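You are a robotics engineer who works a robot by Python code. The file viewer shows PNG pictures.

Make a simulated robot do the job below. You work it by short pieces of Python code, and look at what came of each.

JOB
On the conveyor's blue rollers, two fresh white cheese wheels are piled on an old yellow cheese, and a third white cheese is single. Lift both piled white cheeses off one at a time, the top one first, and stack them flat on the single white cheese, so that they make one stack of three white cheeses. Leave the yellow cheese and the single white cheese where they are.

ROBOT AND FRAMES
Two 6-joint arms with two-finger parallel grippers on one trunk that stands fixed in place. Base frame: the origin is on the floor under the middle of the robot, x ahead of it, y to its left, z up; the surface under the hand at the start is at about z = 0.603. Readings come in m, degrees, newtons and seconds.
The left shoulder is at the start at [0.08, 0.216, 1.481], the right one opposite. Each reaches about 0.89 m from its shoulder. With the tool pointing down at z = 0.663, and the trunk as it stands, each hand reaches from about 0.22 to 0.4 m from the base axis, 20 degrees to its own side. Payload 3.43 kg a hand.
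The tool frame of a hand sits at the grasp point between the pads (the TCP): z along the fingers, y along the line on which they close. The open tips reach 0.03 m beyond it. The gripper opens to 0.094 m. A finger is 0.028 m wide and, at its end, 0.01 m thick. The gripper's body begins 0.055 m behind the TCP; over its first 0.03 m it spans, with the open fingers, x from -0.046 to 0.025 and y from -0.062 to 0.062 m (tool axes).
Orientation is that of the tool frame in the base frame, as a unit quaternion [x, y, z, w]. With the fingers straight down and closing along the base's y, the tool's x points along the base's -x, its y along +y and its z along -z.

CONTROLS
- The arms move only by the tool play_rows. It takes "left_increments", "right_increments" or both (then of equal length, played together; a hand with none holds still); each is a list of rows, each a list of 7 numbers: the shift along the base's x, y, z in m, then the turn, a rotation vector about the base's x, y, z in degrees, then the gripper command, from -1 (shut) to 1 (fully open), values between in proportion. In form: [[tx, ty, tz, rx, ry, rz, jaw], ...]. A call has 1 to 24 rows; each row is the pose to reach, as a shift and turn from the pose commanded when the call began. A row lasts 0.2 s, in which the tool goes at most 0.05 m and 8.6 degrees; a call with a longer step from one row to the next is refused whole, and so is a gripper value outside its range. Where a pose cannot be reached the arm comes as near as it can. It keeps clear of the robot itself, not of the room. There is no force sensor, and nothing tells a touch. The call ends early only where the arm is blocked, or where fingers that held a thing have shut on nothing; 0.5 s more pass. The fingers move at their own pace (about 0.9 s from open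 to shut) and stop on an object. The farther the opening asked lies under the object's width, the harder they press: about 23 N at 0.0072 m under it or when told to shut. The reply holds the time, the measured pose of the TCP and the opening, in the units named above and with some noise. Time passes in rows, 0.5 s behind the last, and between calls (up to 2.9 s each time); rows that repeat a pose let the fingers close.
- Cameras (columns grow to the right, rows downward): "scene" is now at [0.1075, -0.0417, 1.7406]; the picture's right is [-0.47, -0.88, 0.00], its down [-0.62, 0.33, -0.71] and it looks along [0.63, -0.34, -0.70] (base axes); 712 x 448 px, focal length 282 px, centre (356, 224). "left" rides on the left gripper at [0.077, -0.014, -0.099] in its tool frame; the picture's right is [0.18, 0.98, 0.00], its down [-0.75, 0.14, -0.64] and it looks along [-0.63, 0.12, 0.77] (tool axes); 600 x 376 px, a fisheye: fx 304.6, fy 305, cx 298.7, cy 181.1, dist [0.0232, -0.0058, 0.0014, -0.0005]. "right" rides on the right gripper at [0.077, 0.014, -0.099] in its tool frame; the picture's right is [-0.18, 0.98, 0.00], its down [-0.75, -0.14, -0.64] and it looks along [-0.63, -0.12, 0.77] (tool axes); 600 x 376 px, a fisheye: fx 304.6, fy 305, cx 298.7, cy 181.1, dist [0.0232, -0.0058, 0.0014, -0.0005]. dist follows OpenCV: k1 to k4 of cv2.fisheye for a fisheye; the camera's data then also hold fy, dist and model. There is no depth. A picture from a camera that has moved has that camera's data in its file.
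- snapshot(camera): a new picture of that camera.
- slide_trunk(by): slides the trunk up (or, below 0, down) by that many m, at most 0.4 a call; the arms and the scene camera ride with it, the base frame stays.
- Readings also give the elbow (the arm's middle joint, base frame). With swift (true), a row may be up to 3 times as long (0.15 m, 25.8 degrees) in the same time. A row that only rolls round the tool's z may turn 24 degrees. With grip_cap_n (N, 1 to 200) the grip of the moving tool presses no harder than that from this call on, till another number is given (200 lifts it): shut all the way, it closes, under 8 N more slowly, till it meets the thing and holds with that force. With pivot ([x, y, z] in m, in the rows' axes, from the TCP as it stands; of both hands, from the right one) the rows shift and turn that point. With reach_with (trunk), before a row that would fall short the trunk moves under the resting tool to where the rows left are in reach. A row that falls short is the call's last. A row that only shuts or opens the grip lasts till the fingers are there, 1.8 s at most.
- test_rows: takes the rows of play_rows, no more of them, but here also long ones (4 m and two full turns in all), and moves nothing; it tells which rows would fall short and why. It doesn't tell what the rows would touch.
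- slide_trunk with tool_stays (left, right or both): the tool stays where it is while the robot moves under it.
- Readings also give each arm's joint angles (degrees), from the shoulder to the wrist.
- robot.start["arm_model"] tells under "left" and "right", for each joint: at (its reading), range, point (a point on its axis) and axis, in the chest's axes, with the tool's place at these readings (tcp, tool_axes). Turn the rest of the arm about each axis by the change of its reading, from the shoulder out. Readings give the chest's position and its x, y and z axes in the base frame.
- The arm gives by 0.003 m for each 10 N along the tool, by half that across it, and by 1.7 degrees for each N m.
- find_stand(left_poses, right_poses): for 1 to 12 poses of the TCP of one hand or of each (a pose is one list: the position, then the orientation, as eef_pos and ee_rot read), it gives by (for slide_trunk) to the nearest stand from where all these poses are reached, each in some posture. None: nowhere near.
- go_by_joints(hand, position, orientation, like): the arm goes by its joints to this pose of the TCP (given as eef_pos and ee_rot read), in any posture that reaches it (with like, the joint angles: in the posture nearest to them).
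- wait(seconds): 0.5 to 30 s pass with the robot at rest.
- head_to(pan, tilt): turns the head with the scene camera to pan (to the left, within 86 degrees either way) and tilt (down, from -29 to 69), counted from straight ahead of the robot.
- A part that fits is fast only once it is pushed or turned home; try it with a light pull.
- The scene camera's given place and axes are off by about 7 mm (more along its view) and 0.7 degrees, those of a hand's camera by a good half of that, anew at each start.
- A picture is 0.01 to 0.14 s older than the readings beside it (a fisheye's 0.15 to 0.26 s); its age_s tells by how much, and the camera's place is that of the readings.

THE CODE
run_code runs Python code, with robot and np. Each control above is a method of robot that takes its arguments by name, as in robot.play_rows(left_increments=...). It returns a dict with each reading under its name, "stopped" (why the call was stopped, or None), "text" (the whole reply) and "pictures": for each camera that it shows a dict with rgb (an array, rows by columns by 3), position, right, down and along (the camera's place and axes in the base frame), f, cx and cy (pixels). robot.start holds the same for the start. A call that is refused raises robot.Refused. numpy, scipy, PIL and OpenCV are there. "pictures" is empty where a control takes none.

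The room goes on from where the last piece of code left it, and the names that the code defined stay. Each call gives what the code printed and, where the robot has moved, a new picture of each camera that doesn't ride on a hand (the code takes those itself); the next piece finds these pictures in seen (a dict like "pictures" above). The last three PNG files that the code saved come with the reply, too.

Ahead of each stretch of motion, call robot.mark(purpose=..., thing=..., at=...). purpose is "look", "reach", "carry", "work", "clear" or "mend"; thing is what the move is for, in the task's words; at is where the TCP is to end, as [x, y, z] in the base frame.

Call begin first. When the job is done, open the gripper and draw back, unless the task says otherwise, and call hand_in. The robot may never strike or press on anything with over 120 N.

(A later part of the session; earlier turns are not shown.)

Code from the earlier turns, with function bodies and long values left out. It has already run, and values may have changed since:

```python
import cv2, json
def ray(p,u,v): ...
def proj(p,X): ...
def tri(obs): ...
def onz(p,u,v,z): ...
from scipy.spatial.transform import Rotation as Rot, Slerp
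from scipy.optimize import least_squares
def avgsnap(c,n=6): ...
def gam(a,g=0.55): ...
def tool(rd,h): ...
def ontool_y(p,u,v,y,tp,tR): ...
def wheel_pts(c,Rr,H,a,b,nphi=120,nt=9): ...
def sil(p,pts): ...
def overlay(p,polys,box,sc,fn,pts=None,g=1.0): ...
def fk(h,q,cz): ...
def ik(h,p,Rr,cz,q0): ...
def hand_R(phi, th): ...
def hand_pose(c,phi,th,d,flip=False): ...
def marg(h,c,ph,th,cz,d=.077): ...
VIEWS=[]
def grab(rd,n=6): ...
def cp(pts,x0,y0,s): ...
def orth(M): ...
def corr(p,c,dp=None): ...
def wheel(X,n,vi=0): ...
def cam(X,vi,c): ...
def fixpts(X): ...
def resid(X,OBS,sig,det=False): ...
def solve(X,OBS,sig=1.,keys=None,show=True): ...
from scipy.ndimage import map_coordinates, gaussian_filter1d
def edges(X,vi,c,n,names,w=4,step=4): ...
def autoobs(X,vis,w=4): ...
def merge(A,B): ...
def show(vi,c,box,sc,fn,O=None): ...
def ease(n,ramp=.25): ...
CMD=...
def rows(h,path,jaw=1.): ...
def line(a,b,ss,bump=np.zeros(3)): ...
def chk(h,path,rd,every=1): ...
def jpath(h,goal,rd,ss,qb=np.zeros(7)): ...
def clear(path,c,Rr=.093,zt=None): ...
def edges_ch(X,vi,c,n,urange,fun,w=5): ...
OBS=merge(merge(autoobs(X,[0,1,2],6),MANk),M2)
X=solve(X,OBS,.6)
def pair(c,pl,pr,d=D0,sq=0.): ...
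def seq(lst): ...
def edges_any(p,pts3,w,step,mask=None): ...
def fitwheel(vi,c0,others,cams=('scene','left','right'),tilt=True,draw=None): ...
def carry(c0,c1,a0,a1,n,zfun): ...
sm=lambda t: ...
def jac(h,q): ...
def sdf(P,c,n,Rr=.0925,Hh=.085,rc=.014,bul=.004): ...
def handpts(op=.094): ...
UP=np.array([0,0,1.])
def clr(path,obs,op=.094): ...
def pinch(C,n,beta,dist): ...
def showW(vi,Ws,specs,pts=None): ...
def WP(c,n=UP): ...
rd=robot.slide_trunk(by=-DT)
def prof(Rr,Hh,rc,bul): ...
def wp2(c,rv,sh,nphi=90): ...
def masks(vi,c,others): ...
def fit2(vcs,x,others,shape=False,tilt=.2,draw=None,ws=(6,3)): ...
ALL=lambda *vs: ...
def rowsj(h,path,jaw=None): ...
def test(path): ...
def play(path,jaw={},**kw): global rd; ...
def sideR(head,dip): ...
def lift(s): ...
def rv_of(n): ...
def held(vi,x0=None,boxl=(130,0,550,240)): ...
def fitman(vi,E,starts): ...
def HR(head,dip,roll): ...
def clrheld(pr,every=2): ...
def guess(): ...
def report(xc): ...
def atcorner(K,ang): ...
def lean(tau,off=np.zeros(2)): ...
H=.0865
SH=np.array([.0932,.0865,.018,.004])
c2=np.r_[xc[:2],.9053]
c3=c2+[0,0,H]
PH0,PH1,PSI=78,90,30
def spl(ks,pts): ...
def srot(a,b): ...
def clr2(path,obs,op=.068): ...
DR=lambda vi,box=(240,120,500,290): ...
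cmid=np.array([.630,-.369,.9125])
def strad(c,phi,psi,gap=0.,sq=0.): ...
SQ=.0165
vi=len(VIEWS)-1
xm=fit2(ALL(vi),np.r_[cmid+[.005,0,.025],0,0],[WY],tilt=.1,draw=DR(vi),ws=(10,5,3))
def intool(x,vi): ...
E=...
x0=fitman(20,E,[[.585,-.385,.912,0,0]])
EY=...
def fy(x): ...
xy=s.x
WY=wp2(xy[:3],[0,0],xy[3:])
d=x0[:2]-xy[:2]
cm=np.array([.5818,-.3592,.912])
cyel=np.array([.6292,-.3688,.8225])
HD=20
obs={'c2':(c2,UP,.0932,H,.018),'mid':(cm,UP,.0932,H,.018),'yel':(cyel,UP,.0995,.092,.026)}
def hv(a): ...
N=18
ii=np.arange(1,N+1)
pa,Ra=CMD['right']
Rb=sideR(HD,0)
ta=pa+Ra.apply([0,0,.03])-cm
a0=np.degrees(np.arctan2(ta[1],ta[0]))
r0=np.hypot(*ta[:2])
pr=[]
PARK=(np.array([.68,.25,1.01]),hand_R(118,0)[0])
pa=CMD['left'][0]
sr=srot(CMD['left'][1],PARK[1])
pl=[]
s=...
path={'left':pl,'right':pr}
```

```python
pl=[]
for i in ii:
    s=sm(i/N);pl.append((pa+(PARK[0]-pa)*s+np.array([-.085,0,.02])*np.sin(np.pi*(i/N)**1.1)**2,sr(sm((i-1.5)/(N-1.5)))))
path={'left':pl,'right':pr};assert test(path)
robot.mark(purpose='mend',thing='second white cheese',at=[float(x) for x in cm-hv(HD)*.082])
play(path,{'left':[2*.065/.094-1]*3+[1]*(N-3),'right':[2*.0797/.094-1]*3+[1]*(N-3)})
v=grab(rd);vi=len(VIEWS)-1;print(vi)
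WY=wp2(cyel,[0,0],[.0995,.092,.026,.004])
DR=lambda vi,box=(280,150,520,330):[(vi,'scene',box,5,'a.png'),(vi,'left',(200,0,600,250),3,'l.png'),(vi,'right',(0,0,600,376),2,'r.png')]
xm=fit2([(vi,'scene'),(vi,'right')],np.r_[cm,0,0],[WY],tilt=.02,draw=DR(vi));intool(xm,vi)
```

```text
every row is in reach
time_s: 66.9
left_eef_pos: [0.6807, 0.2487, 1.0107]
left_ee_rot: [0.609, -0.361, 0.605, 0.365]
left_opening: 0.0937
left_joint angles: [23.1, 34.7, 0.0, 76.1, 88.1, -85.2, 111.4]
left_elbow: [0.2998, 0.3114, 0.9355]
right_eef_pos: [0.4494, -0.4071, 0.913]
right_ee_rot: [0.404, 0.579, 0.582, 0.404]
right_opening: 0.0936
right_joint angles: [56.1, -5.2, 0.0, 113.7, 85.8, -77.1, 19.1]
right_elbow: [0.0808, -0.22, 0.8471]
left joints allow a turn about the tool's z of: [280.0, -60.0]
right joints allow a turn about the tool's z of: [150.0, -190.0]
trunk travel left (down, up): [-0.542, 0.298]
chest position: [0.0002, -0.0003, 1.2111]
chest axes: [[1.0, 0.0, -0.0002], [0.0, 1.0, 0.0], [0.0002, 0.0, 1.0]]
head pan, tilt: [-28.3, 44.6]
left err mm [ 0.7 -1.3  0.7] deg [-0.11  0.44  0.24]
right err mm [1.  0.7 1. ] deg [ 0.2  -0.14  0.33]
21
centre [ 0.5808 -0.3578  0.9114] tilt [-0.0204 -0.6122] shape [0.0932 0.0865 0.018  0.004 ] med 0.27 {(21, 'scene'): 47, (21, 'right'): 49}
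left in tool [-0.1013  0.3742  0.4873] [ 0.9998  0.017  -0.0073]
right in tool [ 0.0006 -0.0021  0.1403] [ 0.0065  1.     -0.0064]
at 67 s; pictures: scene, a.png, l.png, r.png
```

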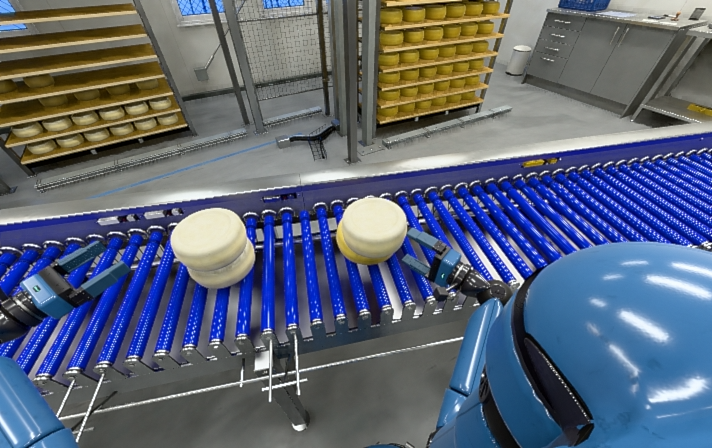

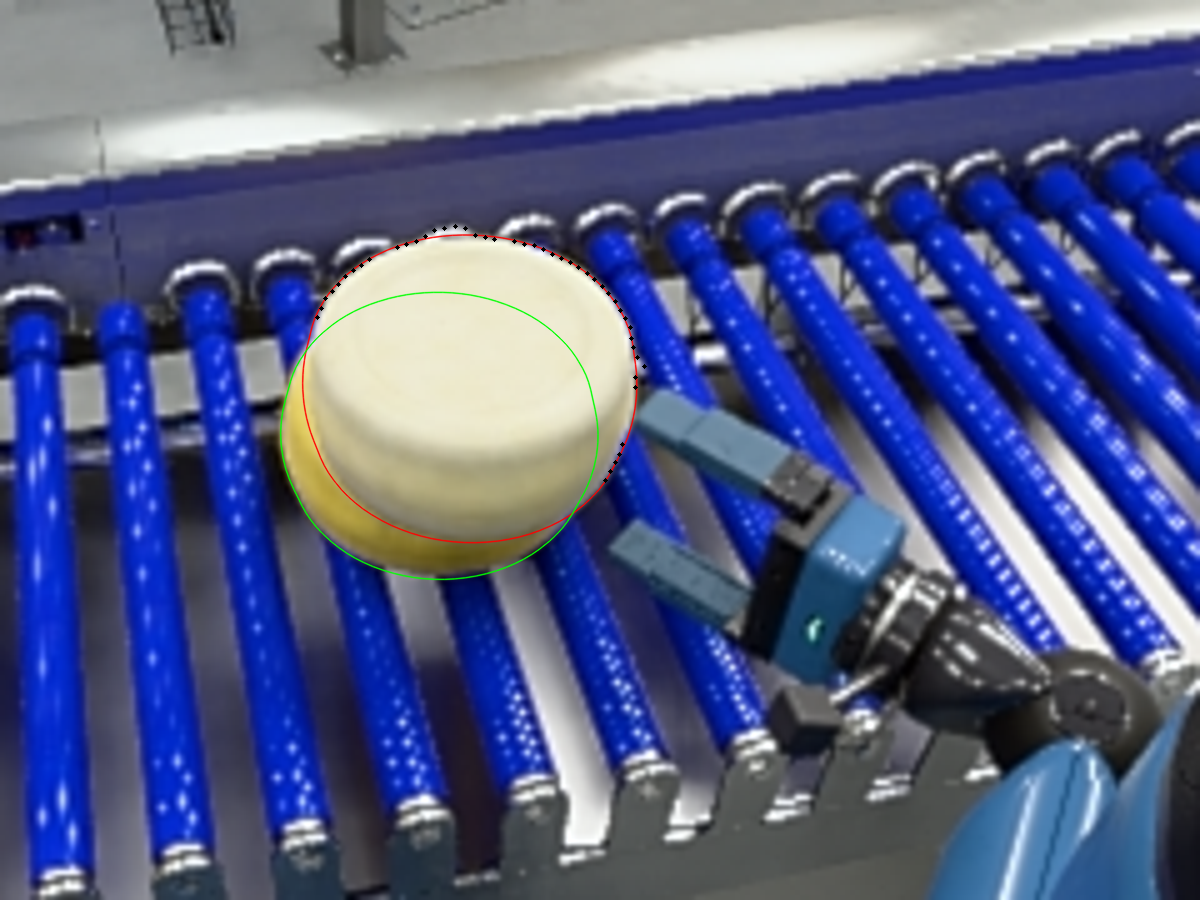

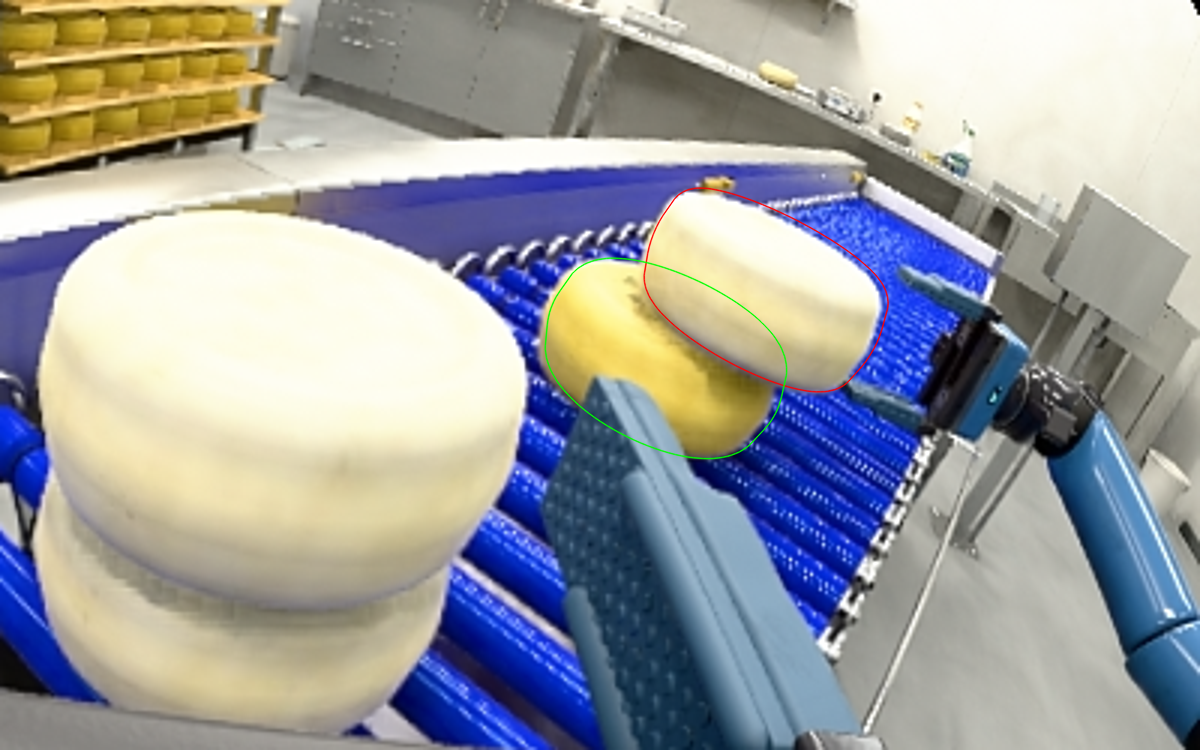

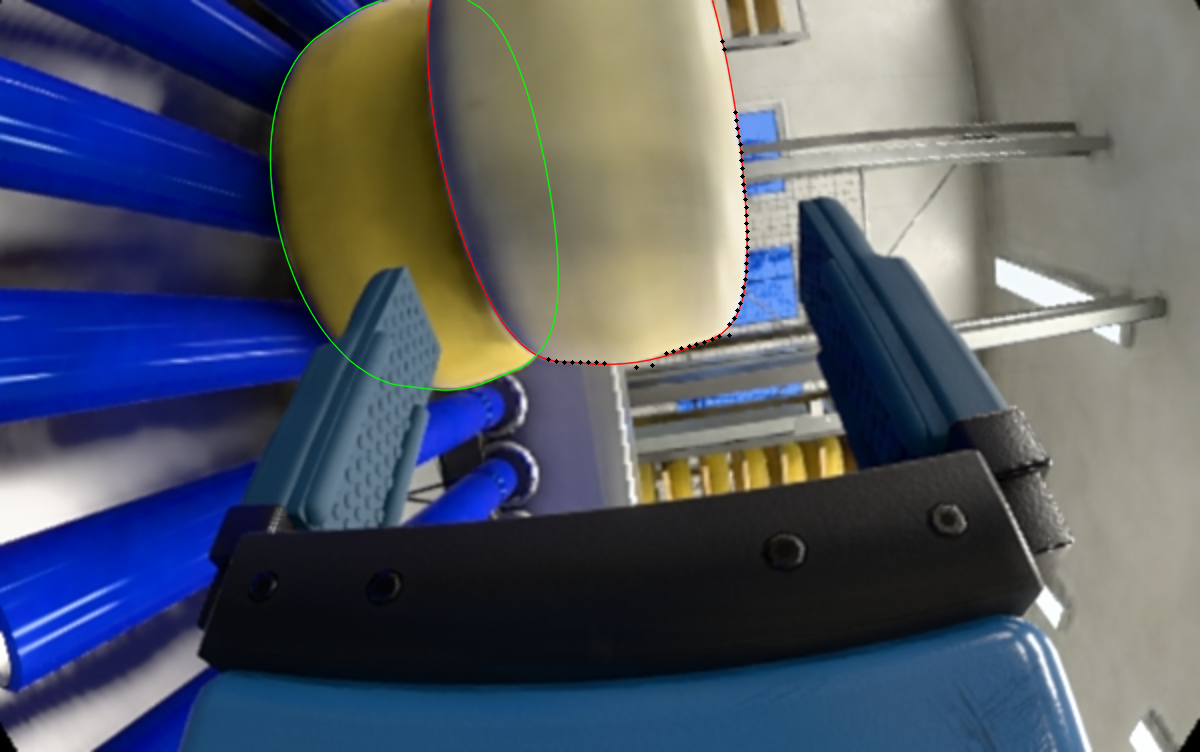

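```python
pa,Rb=CMD['right'];zt=hv(HD)
Pg=pa+Rb.apply([.0006,-.0013,.1403-.083]);print(round(1000*sdf(Pg+[.001,.0007,.001]+Rb.apply(handpts()[0]),*obs['yel']).min(),1))
pr=[(pa+Rb.apply([.0006*min(1,4*s),-.0013*min(1,4*s),(.1403-.083)*s]),Rb) for s in ease(7,.35)];pr+=pr[-1:]
path={'right':pr};assert test(path)
play(path,{'right':[1]*7+[-1]})
v=grab(rd);vi=len(VIEWS)-1;print(vi)
xm=fit2([(vi,'scene'),(vi,'right')],xm[:5],[WY],tilt=.03,draw=DR(vi));intool(xm,vi)
```

```text
2.8
every row is in reach
time_s: 69.7
left_eef_pos: [0.6802, 0.2487, 1.0108]
left_ee_rot: [0.609, -0.36, 0.605, 0.364]
left_opening: 0.0937
left_joint angles: [23.1, 34.6, 0.0, 76.2, 88.1, -85.2, 111.4]
left_elbow: [0.2989, 0.3089, 0.935]
right_eef_pos: [0.5029, -0.3875, 0.9113]
right_ee_rot: [0.404, 0.578, 0.581, 0.405]
right_opening: 0.0847
right_joint angles: [46.6, -2.3, 0.0, 110.5, 82.6, -68.0, 19.6]
right_elbow: [0.0924, -0.2325, 0.8464]
right joints allow a turn about the tool's z of: [150.0, -190.0]
trunk travel left (down, up): [-0.542, 0.298]
chest position: [-0.0002, -0.0001, 1.2111]
chest axes: [[1.0, 0.0, 0.0002], [0.0, 1.0, -0.0002], [-0.0002, 0.0002, 1.0]]
head pan, tilt: [-28.3, 44.6]
left err mm [ 0.2 -1.3  0.8] deg [-0.11  0.44  0.38]
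right err mm [0.9 0.1 0.6] deg [ 0.15 -0.21  0.17]
22
centre [ 0.5799 -0.358   0.9109] tilt [-0.3023 -0.8684] shape [0.0932 0.0865 0.018  0.004 ] med 0.24 {(22, 'scene'): 39, (22, 'right'): 18}
left in tool [-0.1019  0.3758  0.4864] [ 0.9997  0.0186 -0.0138]
right in tool [ 0.0011 -0.0008  0.0824] [ 0.0114  0.9999 -0.0081]
at 70 s; pictures: scene, a.png, l.png, r.png
```

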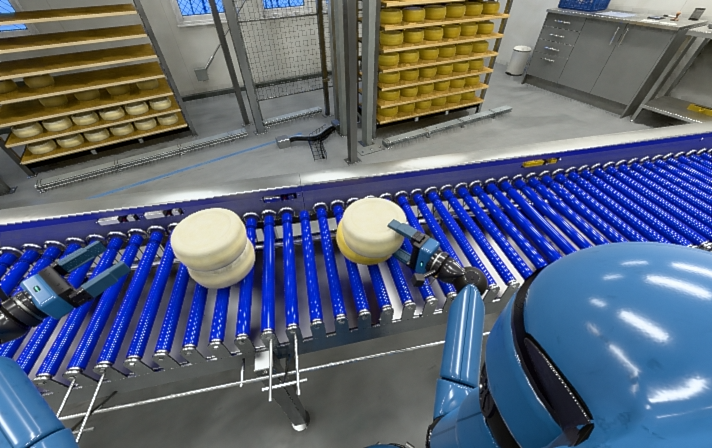

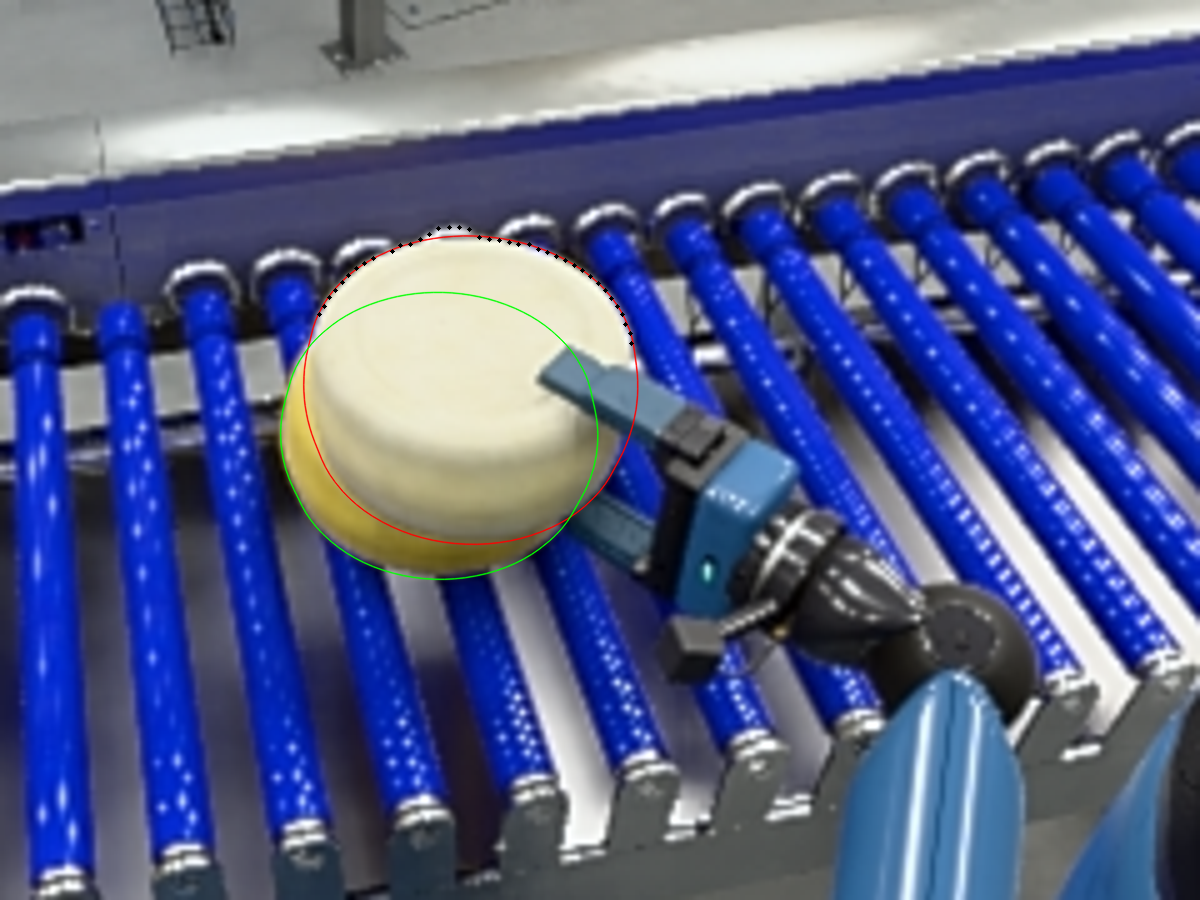

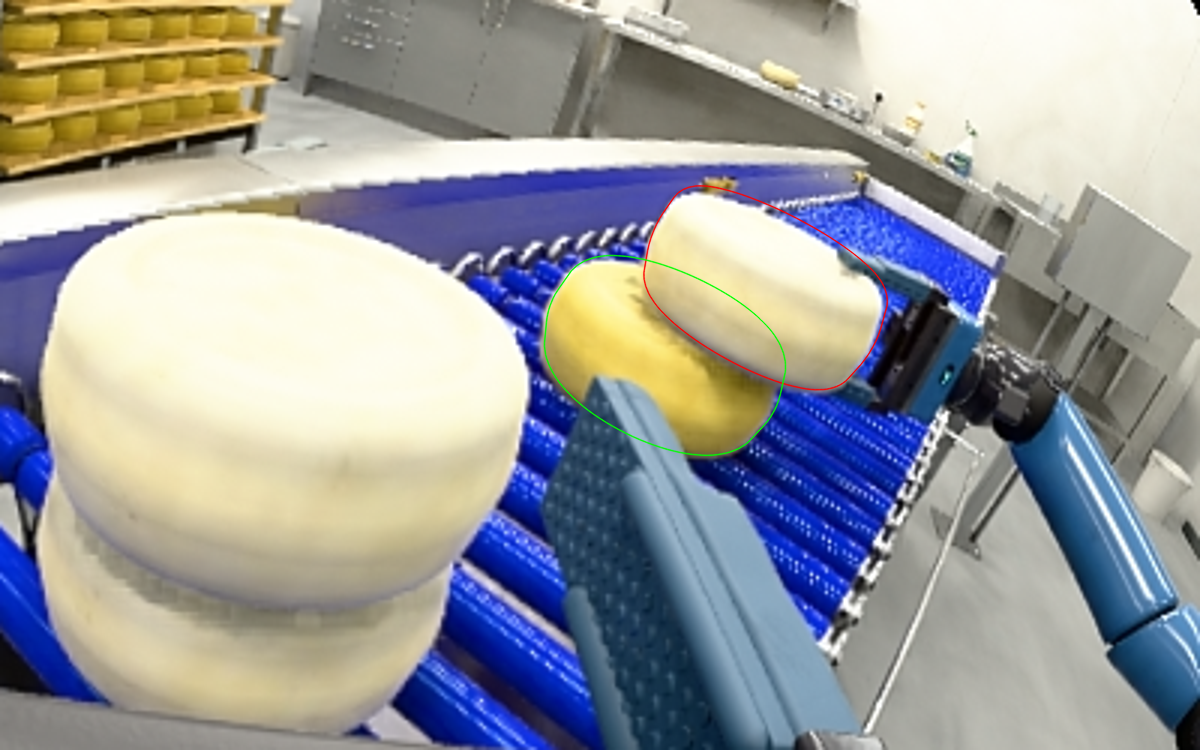

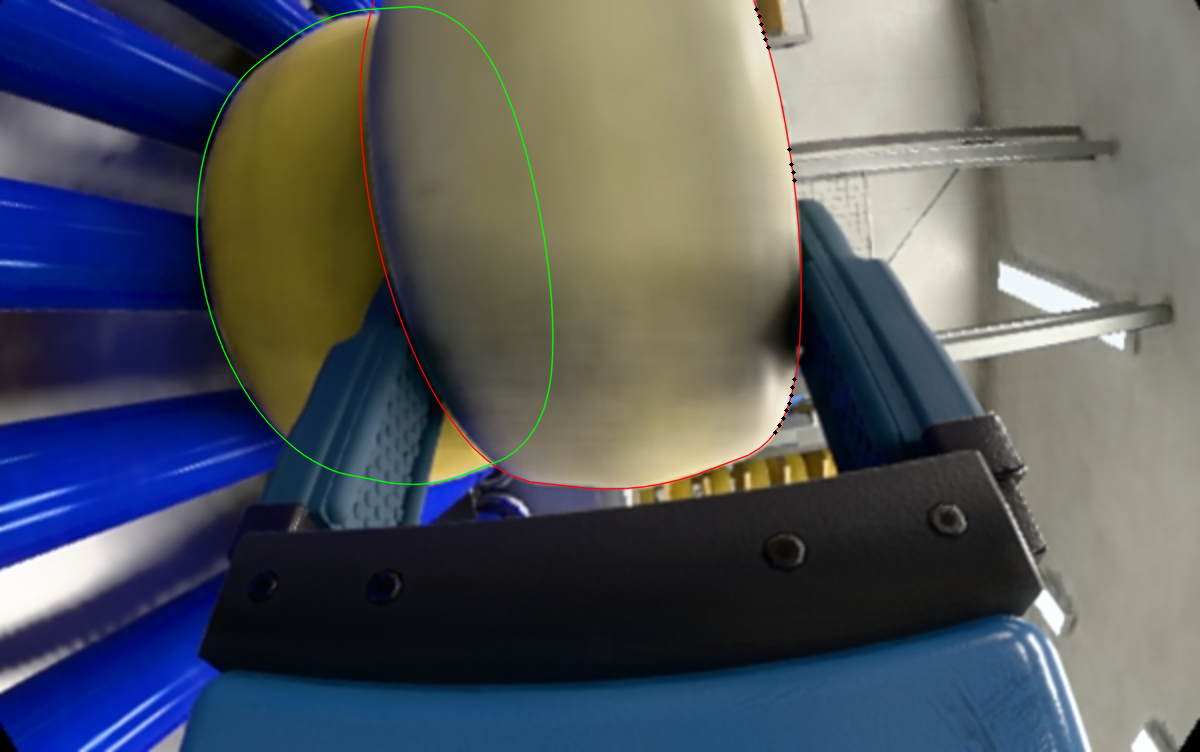

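```python
pa,Rb=CMD['right']
path={'right':[(pa-zt*.043*s+UP*.001*min(1,3*s),Rb) for s in ease(8,.35)]};assert test(path)
robot.mark(purpose='mend',thing='second white cheese',at=[float(x) for x in path['right'][-1][0]])
play(path)
v=grab(rd);vi=len(VIEWS)-1;print(vi)
xm=fit2([(vi,'scene'),(vi,'right')],xm[:5]-np.r_[zt*.04,0,0],[WY],tilt=.03,draw=DR(vi));intool(xm,vi)
print('rel yellow',Rb.inv().apply(xm[:3]-cyel))
```

```text
every row is in reach
time_s: 71.6
left_eef_pos: [0.6816, 0.2501, 1.0098]
left_ee_rot: [0.61, -0.36, 0.605, 0.365]
left_opening: 0.0937
left_joint angles: [23.1, 34.6, 0.0, 76.2, 88.1, -85.2, 111.4]
left_elbow: [0.2973, 0.3078, 0.9336]
right_eef_pos: [0.4657, -0.3995, 0.9107]
right_ee_rot: [0.399, 0.576, 0.586, 0.408]
right_opening: 0.0848
right_joint angles: [53.2, -4.7, 0.0, 112.3, 85.9, -74.1, 17.8]
right_elbow: [0.0858, -0.2224, 0.848]
right joints allow a turn about the tool's z of: [150.0, -190.0]
trunk travel left (down, up): [-0.542, 0.298]
chest position: [0.0014, 0.0001, 1.2107]
chest axes: [[1.0, 0.0004, -0.0016], [-0.0004, 1.0, -0.0004], [0.0016, 0.0004, 1.0]]
head pan, tilt: [-28.3, 44.6]
left err mm [ 1.6  0.1 -0.2] deg [-0.14  0.56  0.35]
right err mm [ 4.1  2.8 -1. ] deg [ 0.25 -1.06  0.44]
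23
centre [ 0.5414 -0.3684  0.912 ] tilt [-1.1278 -2.2004] shape [0.0932 0.0865 0.018  0.004 ] med 0.08 {(23, 'scene'): 30, (23, 'right'): 16}
left in tool [-0.1007  0.4161  0.478 ] [ 0.9987  0.0341 -0.038 ]
right in tool [ 0.0027 -0.0002  0.0818] [ 0.0295  0.9995 -0.0102]
rel yellow [ 0.0304  0.0895 -0.0824]
at 72 s; pictures: scene, a.png, l.png, r.png
```

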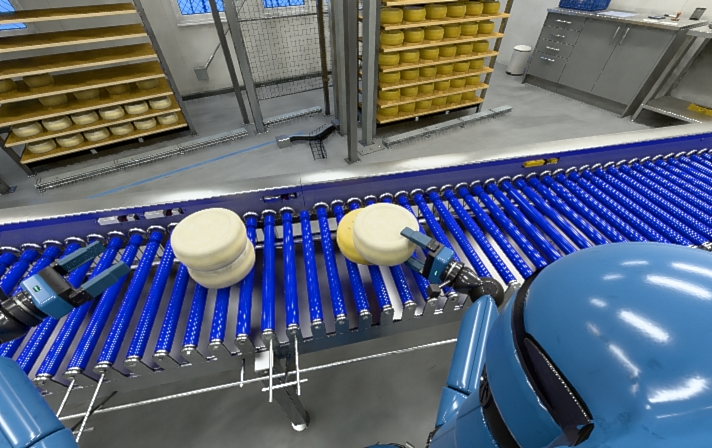

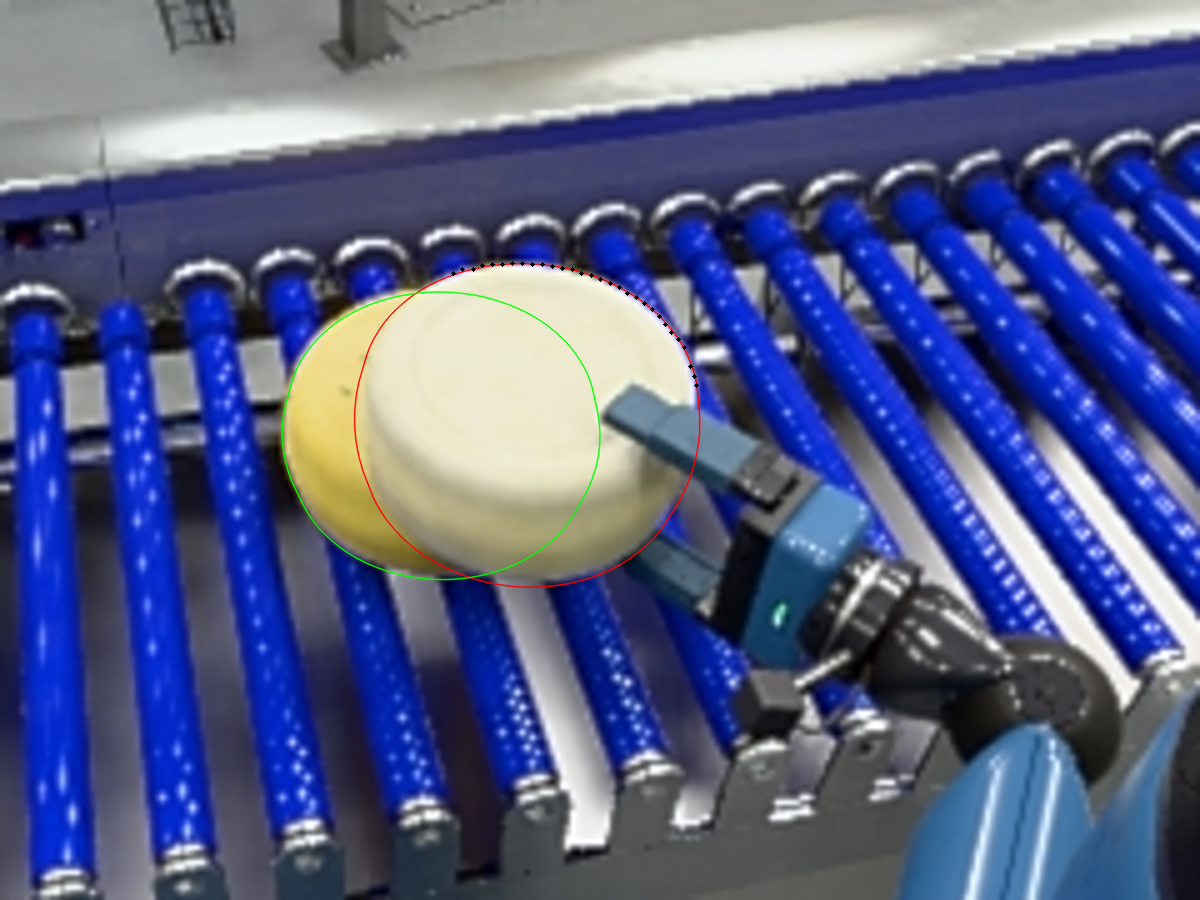

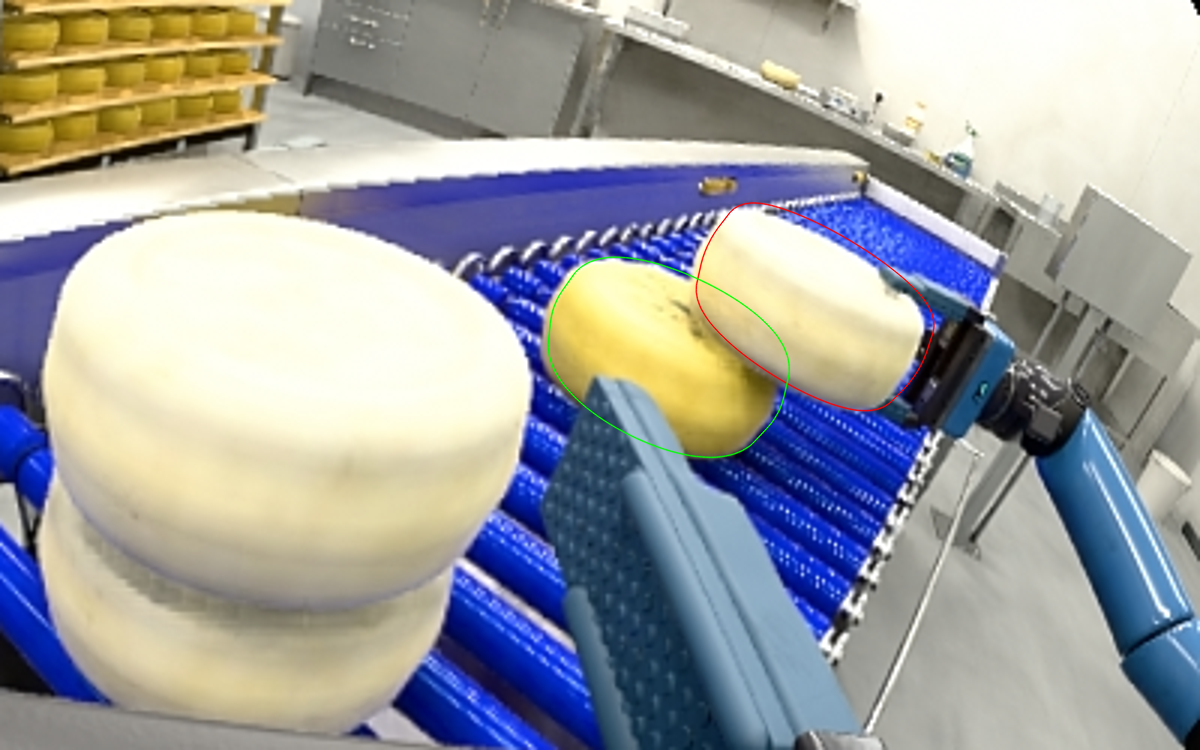

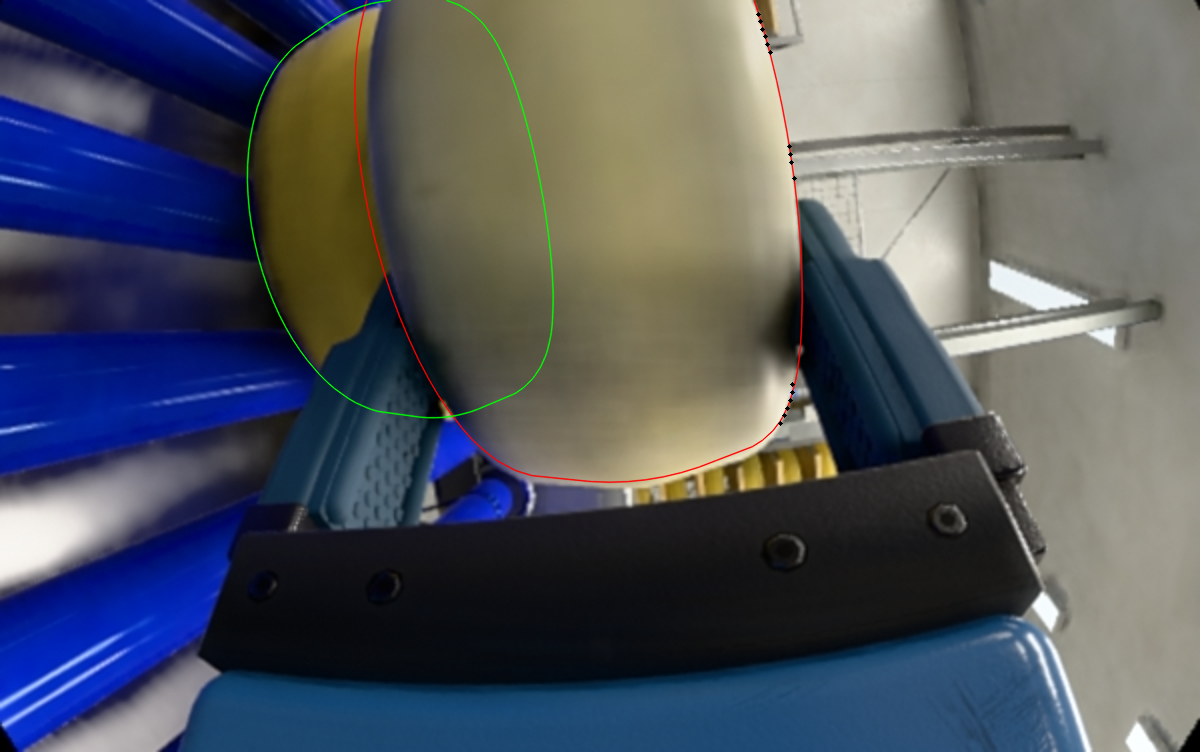

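```python
pa,Rb=CMD['right']
pr=[(pa+zt*f+UP*z,Rb) for f,z in[(.002,.001),(.0035,.002),(.004,.0025)]]+[(pa+zt*(.004+.039*s)+UP*(.0025-.002*s),Rb) for s in ease(8,.3)]
path={'right':pr};assert test(path)
robot.mark(purpose='mend',thing='second white cheese',at=[float(x) for x in pr[-1][0]])
play(path,{'right':1})
v=grab(rd);vi=len(VIEWS)-1;print(vi)
xm=fit2([(vi,'scene'),(vi,'right')],np.r_[.543,-.370,.911,0,0],[WY],tilt=.02,draw=DR(vi),ws=(10,5,3));intool(xm,vi)
print('rel yellow',Rb.inv().apply(xm[:3]-cyel))
```

```text
every row is in reach
time_s: 74.2
left_eef_pos: [0.6799, 0.2486, 1.0108]
left_ee_rot: [0.609, -0.36, 0.605, 0.365]
left_opening: 0.0937
left_joint angles: [23.1, 34.6, 0.0, 76.2, 88.1, -85.2, 111.4]
left_elbow: [0.2982, 0.307, 0.9335]
right_eef_pos: [0.5026, -0.387, 0.9116]
right_ee_rot: [0.406, 0.576, 0.582, 0.405]
right_opening: 0.0941
right_joint angles: [46.5, -2.7, 0.0, 110.9, 82.6, -67.7, 20.0]
right_elbow: [0.0949, -0.2302, 0.8488]
right joints allow a turn about the tool's z of: [150.0, -190.0]
trunk travel left (down, up): [-0.542, 0.298]
chest position: [0.0007, 0.0002, 1.2107]
chest axes: [[1.0, 0.0, -0.0002], [0.0, 1.0, 0.0], [0.0002, 0.0, 1.0]]
head pan, tilt: [-28.3, 44.6]
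left err mm [-0.1 -1.4  0.8] deg [-0.18  0.49  0.31]
right err mm [ 0.6  0.6 -0.6] deg [ 0.44 -0.21 -0.01]
24
centre [ 0.5442 -0.3619  0.9193] tilt [ 0.0175 -0.0472] shape [0.0932 0.0865 0.018  0.004 ] med 0.11 {(24, 'scene'): 31, (24, 'right'): 0}
left in tool [-0.0946  0.4081  0.4732] [ 1.      0.0098 -0.0014]
right in tool [0.0094 0.0073 0.0477] [0.006  1.     0.0053]
rel yellow [ 0.0356  0.0968 -0.0775]
at 74 s; pictures: scene, a.png, l.png, r.png
```

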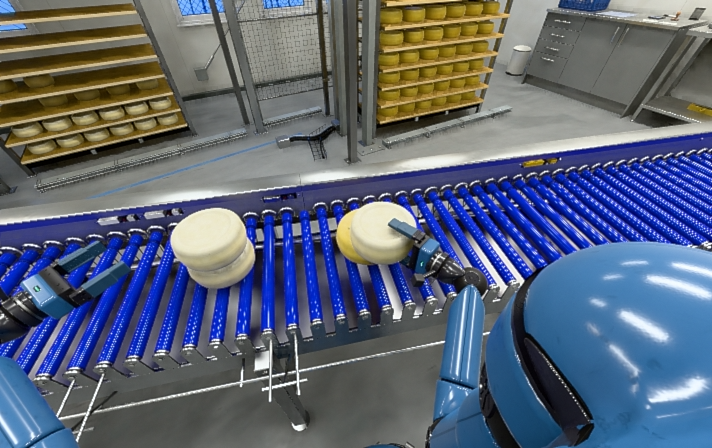

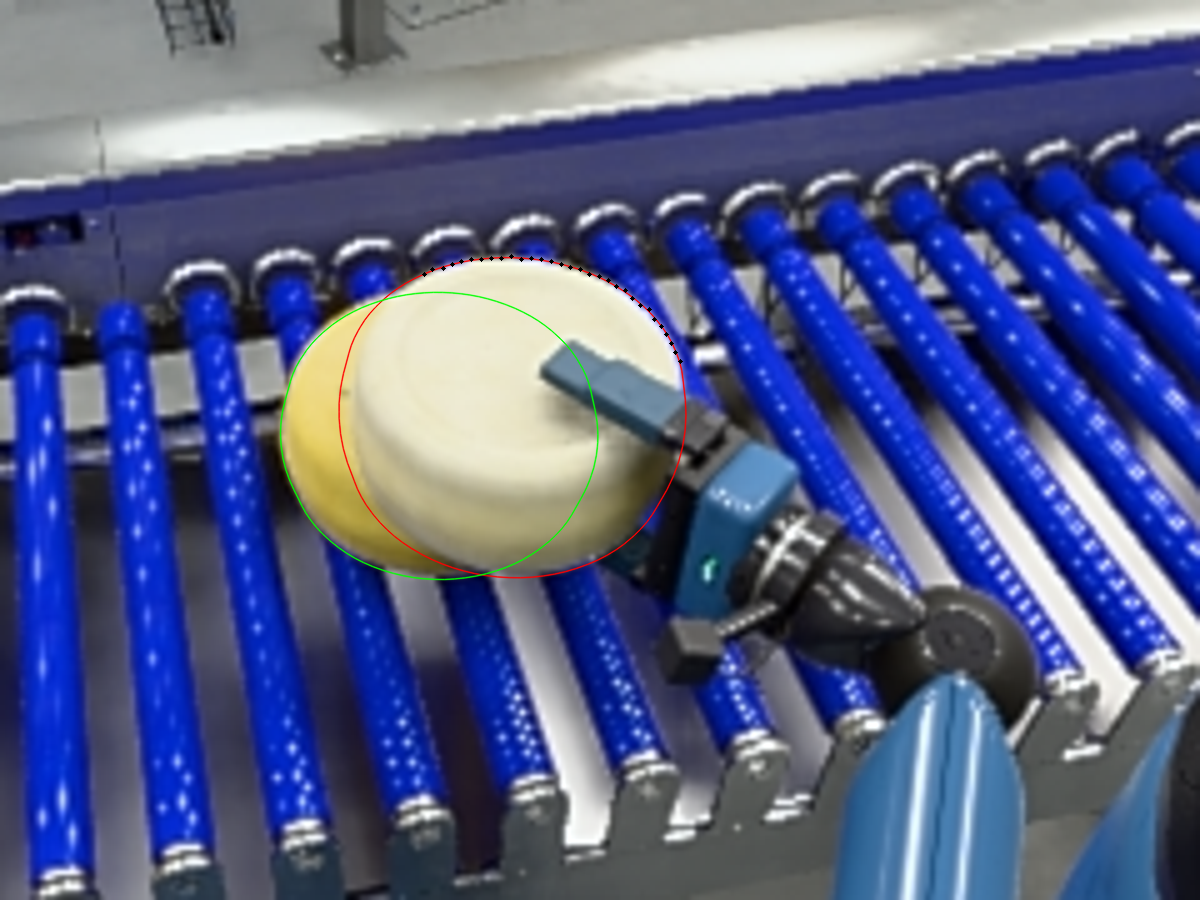

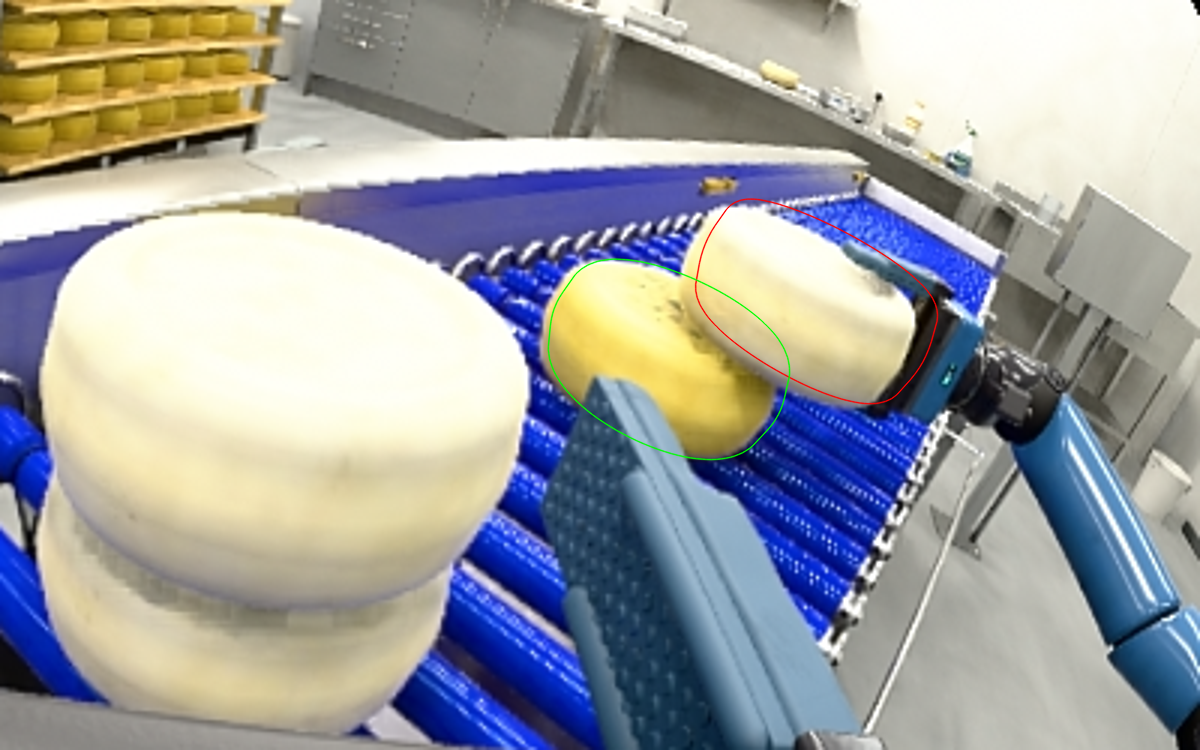

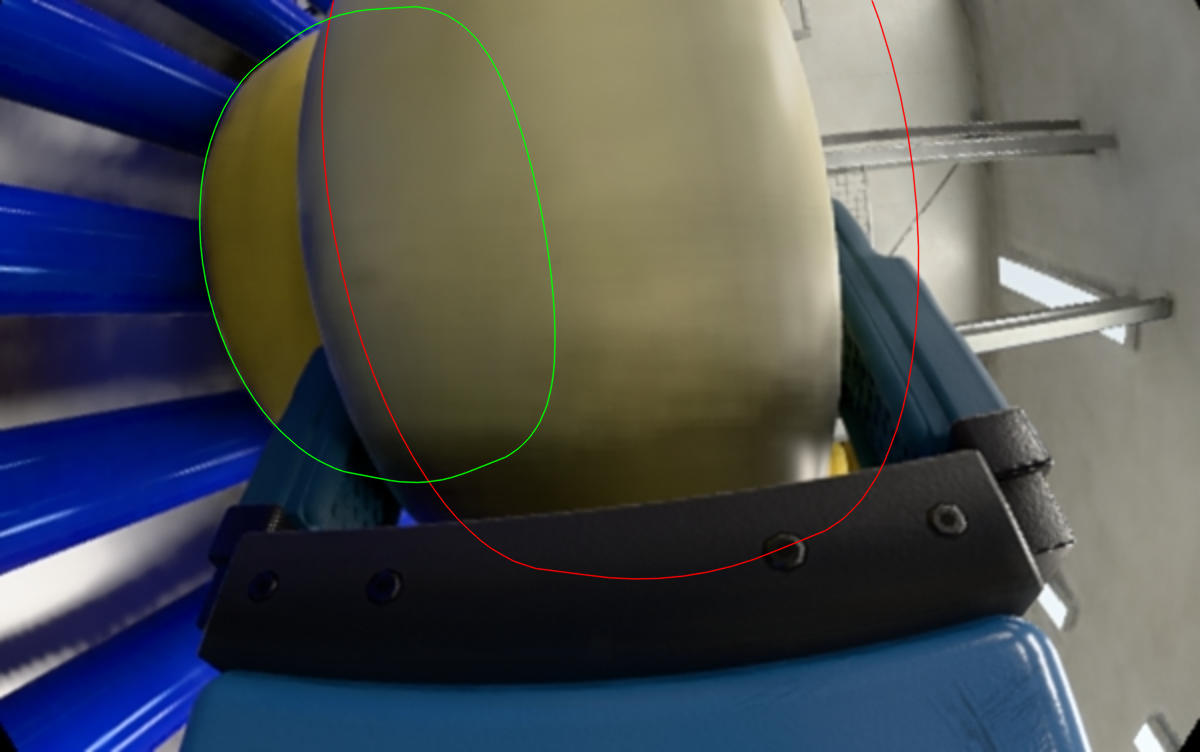

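```python
E={'scene':cp([(356,370),(385,305),(450,266),(520,257),(600,276),(665,330),(682,380),(600,558),(520,573),(430,548),(372,470)],280,150,5),
'right':cp([(328,10),(303,100),(299,170),(312,300),(350,410),(405,510),(785,10),(815,100),(832,200),(840,330),(832,460)],0,0,2)}
xm=fitman(24,E,[[.55,-.367,.911,0,0]]);intool(xm,24);print('rel yellow',Rb.inv().apply(xm[:3]-cyel))
showW(24,[wp2(xm[:3],xm[3:5],SH),WY],[('scene',(280,150,520,330),5,'a.png'),('right',(0,0,600,376),2,'r.png')])
```

```text
4.3 [ 0.5505 -0.3707  0.91  ] [ 0.0855 -1.2654]
left in tool [-0.1038  0.4067  0.4841] [ 0.9995  0.0291 -0.0104]
right in tool [-0.0011 -0.0019  0.0506] [ 0.0122  0.9998 -0.0151]
rel yellow [ 0.0251  0.0875 -0.0746]
at 74 s; pictures: a.png, r.png
```

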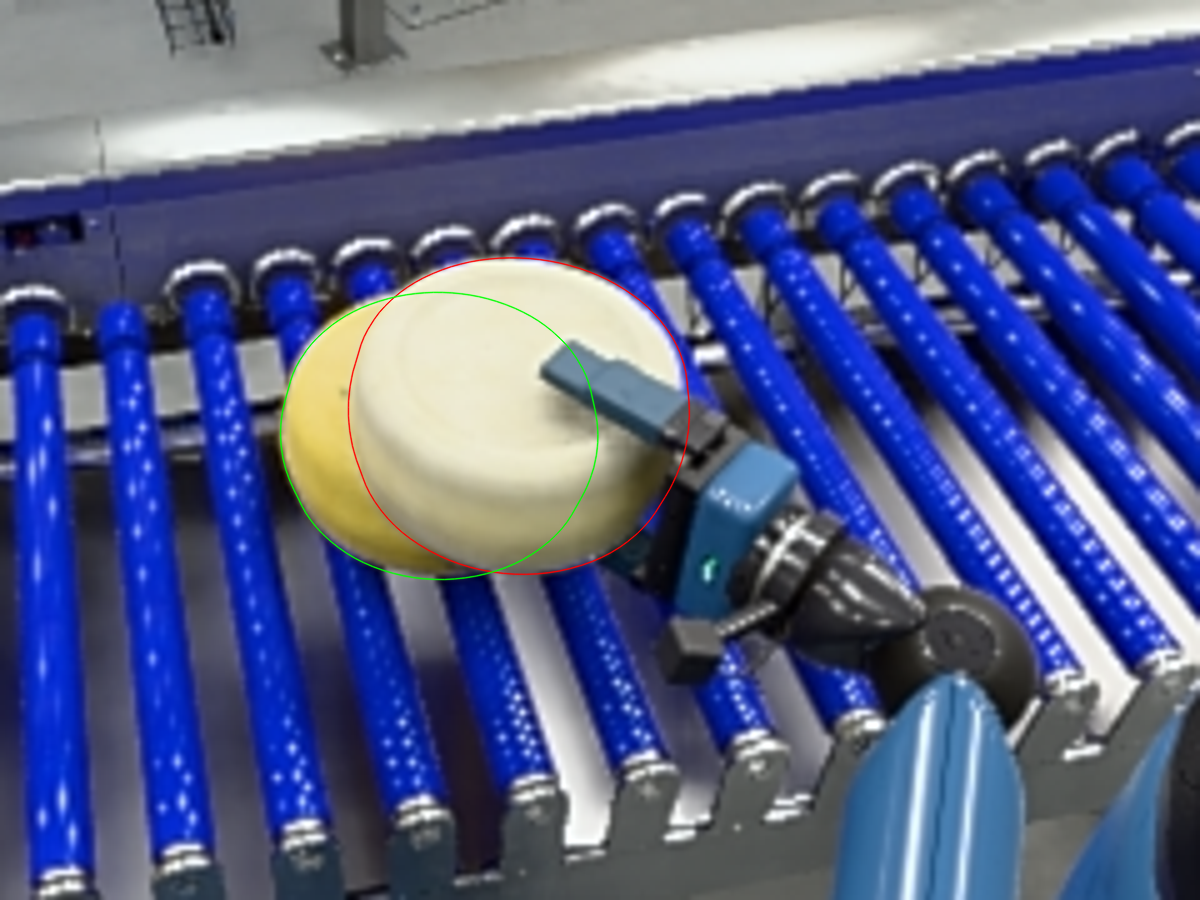

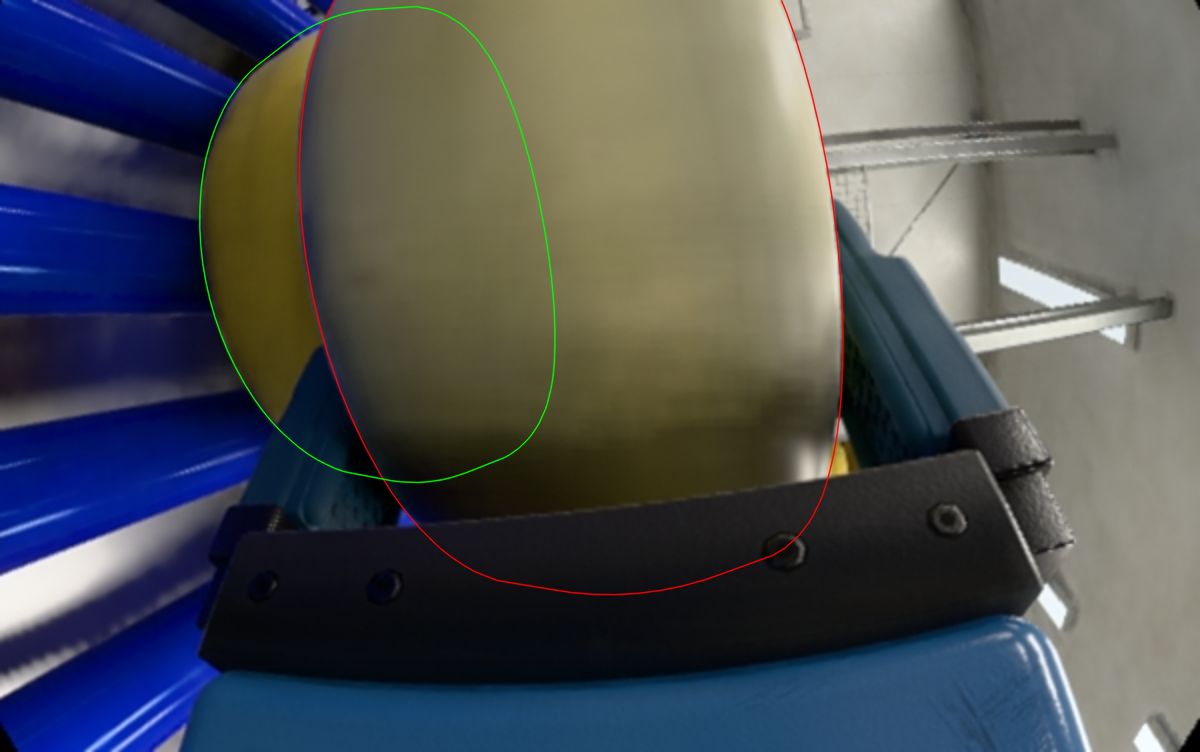

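```python
pa,Rb=CMD['right']
st=[(0,-.0005,-1),(-.003,0,-1),(-.009,0,-1),(-.014,0,-1),(-.016,0,-1),(-.0155,0,-1),(-.014,.0005,1),(-.013,.0005,1),(-.012,.0005,1),(-.009,0,1),(-.005,0,1),(-.0015,-.0005,1),(0,-.0005,1),(0,-.0005,-1)]
path={'right':[(pa+zt*f+UP*z,Rb) for f,z,j in st]};assert test(path)
play(path,{'right':[j for f,z,j in st]})
v=grab(rd);vi=len(VIEWS)-1;print(vi)
def edges_grad(p,pts3,w,step,mask):
    img=cv2.GaussianBlur(p['rgb'].astype(float),(0,0),.7);Hh,Ww=img.shape[:2];poly,eq=sil(p,pts3)
    pl=np.vstack([poly,poly[:1]]);sl=np.r_[0,np.cumsum(np.linalg.norm(np.diff(pl,axis=0),axis=1))];out=[]
    for s_ in np.arange(0,sl[-1],step):
        q=np.array([np.interp(s_,sl,pl[:,0]),np.interp(s_,sl,pl[:,1])]);nn=eq[np.argmax(eq[:,:2]@q+eq[:,2]),:2]
        if not(4<q[0]<Ww-5 and 4<q[1]<Hh-5) or not mask(q): continue
        t=np.arange(-w-1,w+1.01,.25);pp=q+t[:,None]*nn
        pr=np.stack([map_coordinates(img[...,k],[pp[:,1],pp[:,0]],order=1,mode='nearest') for k in range(3)],1)
        g=np.linalg.norm(gaussian_filter1d(pr,2,order=1,axis=0,mode='nearest'),axis=1)*4;i=np.argmax(g)
        if 4<i<len(t)-5 and g[i]>7: out.append(pp[i])
    return np.array(out).reshape(-1,2)
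edges_old=edges_any;edges_any=edges_grad
xm2=fit2([(vi,'scene'),(vi,'right')],xm-np.r_[zt*.009,0,0],[],tilt=.03,draw=DR(vi),ws=(10,5,3));intool(xm2,vi)
```

```text
every row is in reach
time_s: 78.6
left_eef_pos: [0.6799, 0.2487, 1.012]
left_ee_rot: [0.609, -0.361, 0.605, 0.365]
left_opening: 0.0937
left_joint angles: [23.1, 34.6, 0.0, 76.2, 88.0, -85.1, 111.4]
left_elbow: [0.2982, 0.307, 0.9335]
right_eef_pos: [0.5013, -0.3867, 0.912]
right_ee_rot: [0.403, 0.578, 0.583, 0.405]
right_opening: 0.0898
right_joint angles: [46.7, -2.5, 0.0, 110.6, 82.9, -68.1, 19.4]
right_elbow: [0.0947, -0.2321, 0.8456]
right joints allow a turn about the tool's z of: [150.0, -190.0]
trunk travel left (down, up): [-0.542, 0.298]
chest position: [0.0008, -0.0, 1.2107]
chest axes: [[1.0, 0.0001, -0.0004], [-0.0001, 1.0, 0.0002], [0.0004, -0.0002, 1.0]]
head pan, tilt: [-28.3, 44.6]
left err mm [-0.1 -1.3  2. ] deg [-0.11  0.44  0.24]
right err mm [-0.7  0.9  0.3] deg [ 0.24 -0.37  0.33]
25
centre [ 0.5395 -0.3753  0.9096] tilt [1.2433 0.6443] shape [0.0932 0.0865 0.018  0.004 ] med 0.31 {(25, 'scene'): 79, (25, 'right'): 72}
left in tool [-0.1047  0.4182  0.4835] [0.9997 0.0081 0.0225]
right in tool [-0.0026 -0.0027  0.0397] [-0.0225  0.9997  0.0104]
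at 79 s; pictures: scene, a.png, l.png, r.png
```

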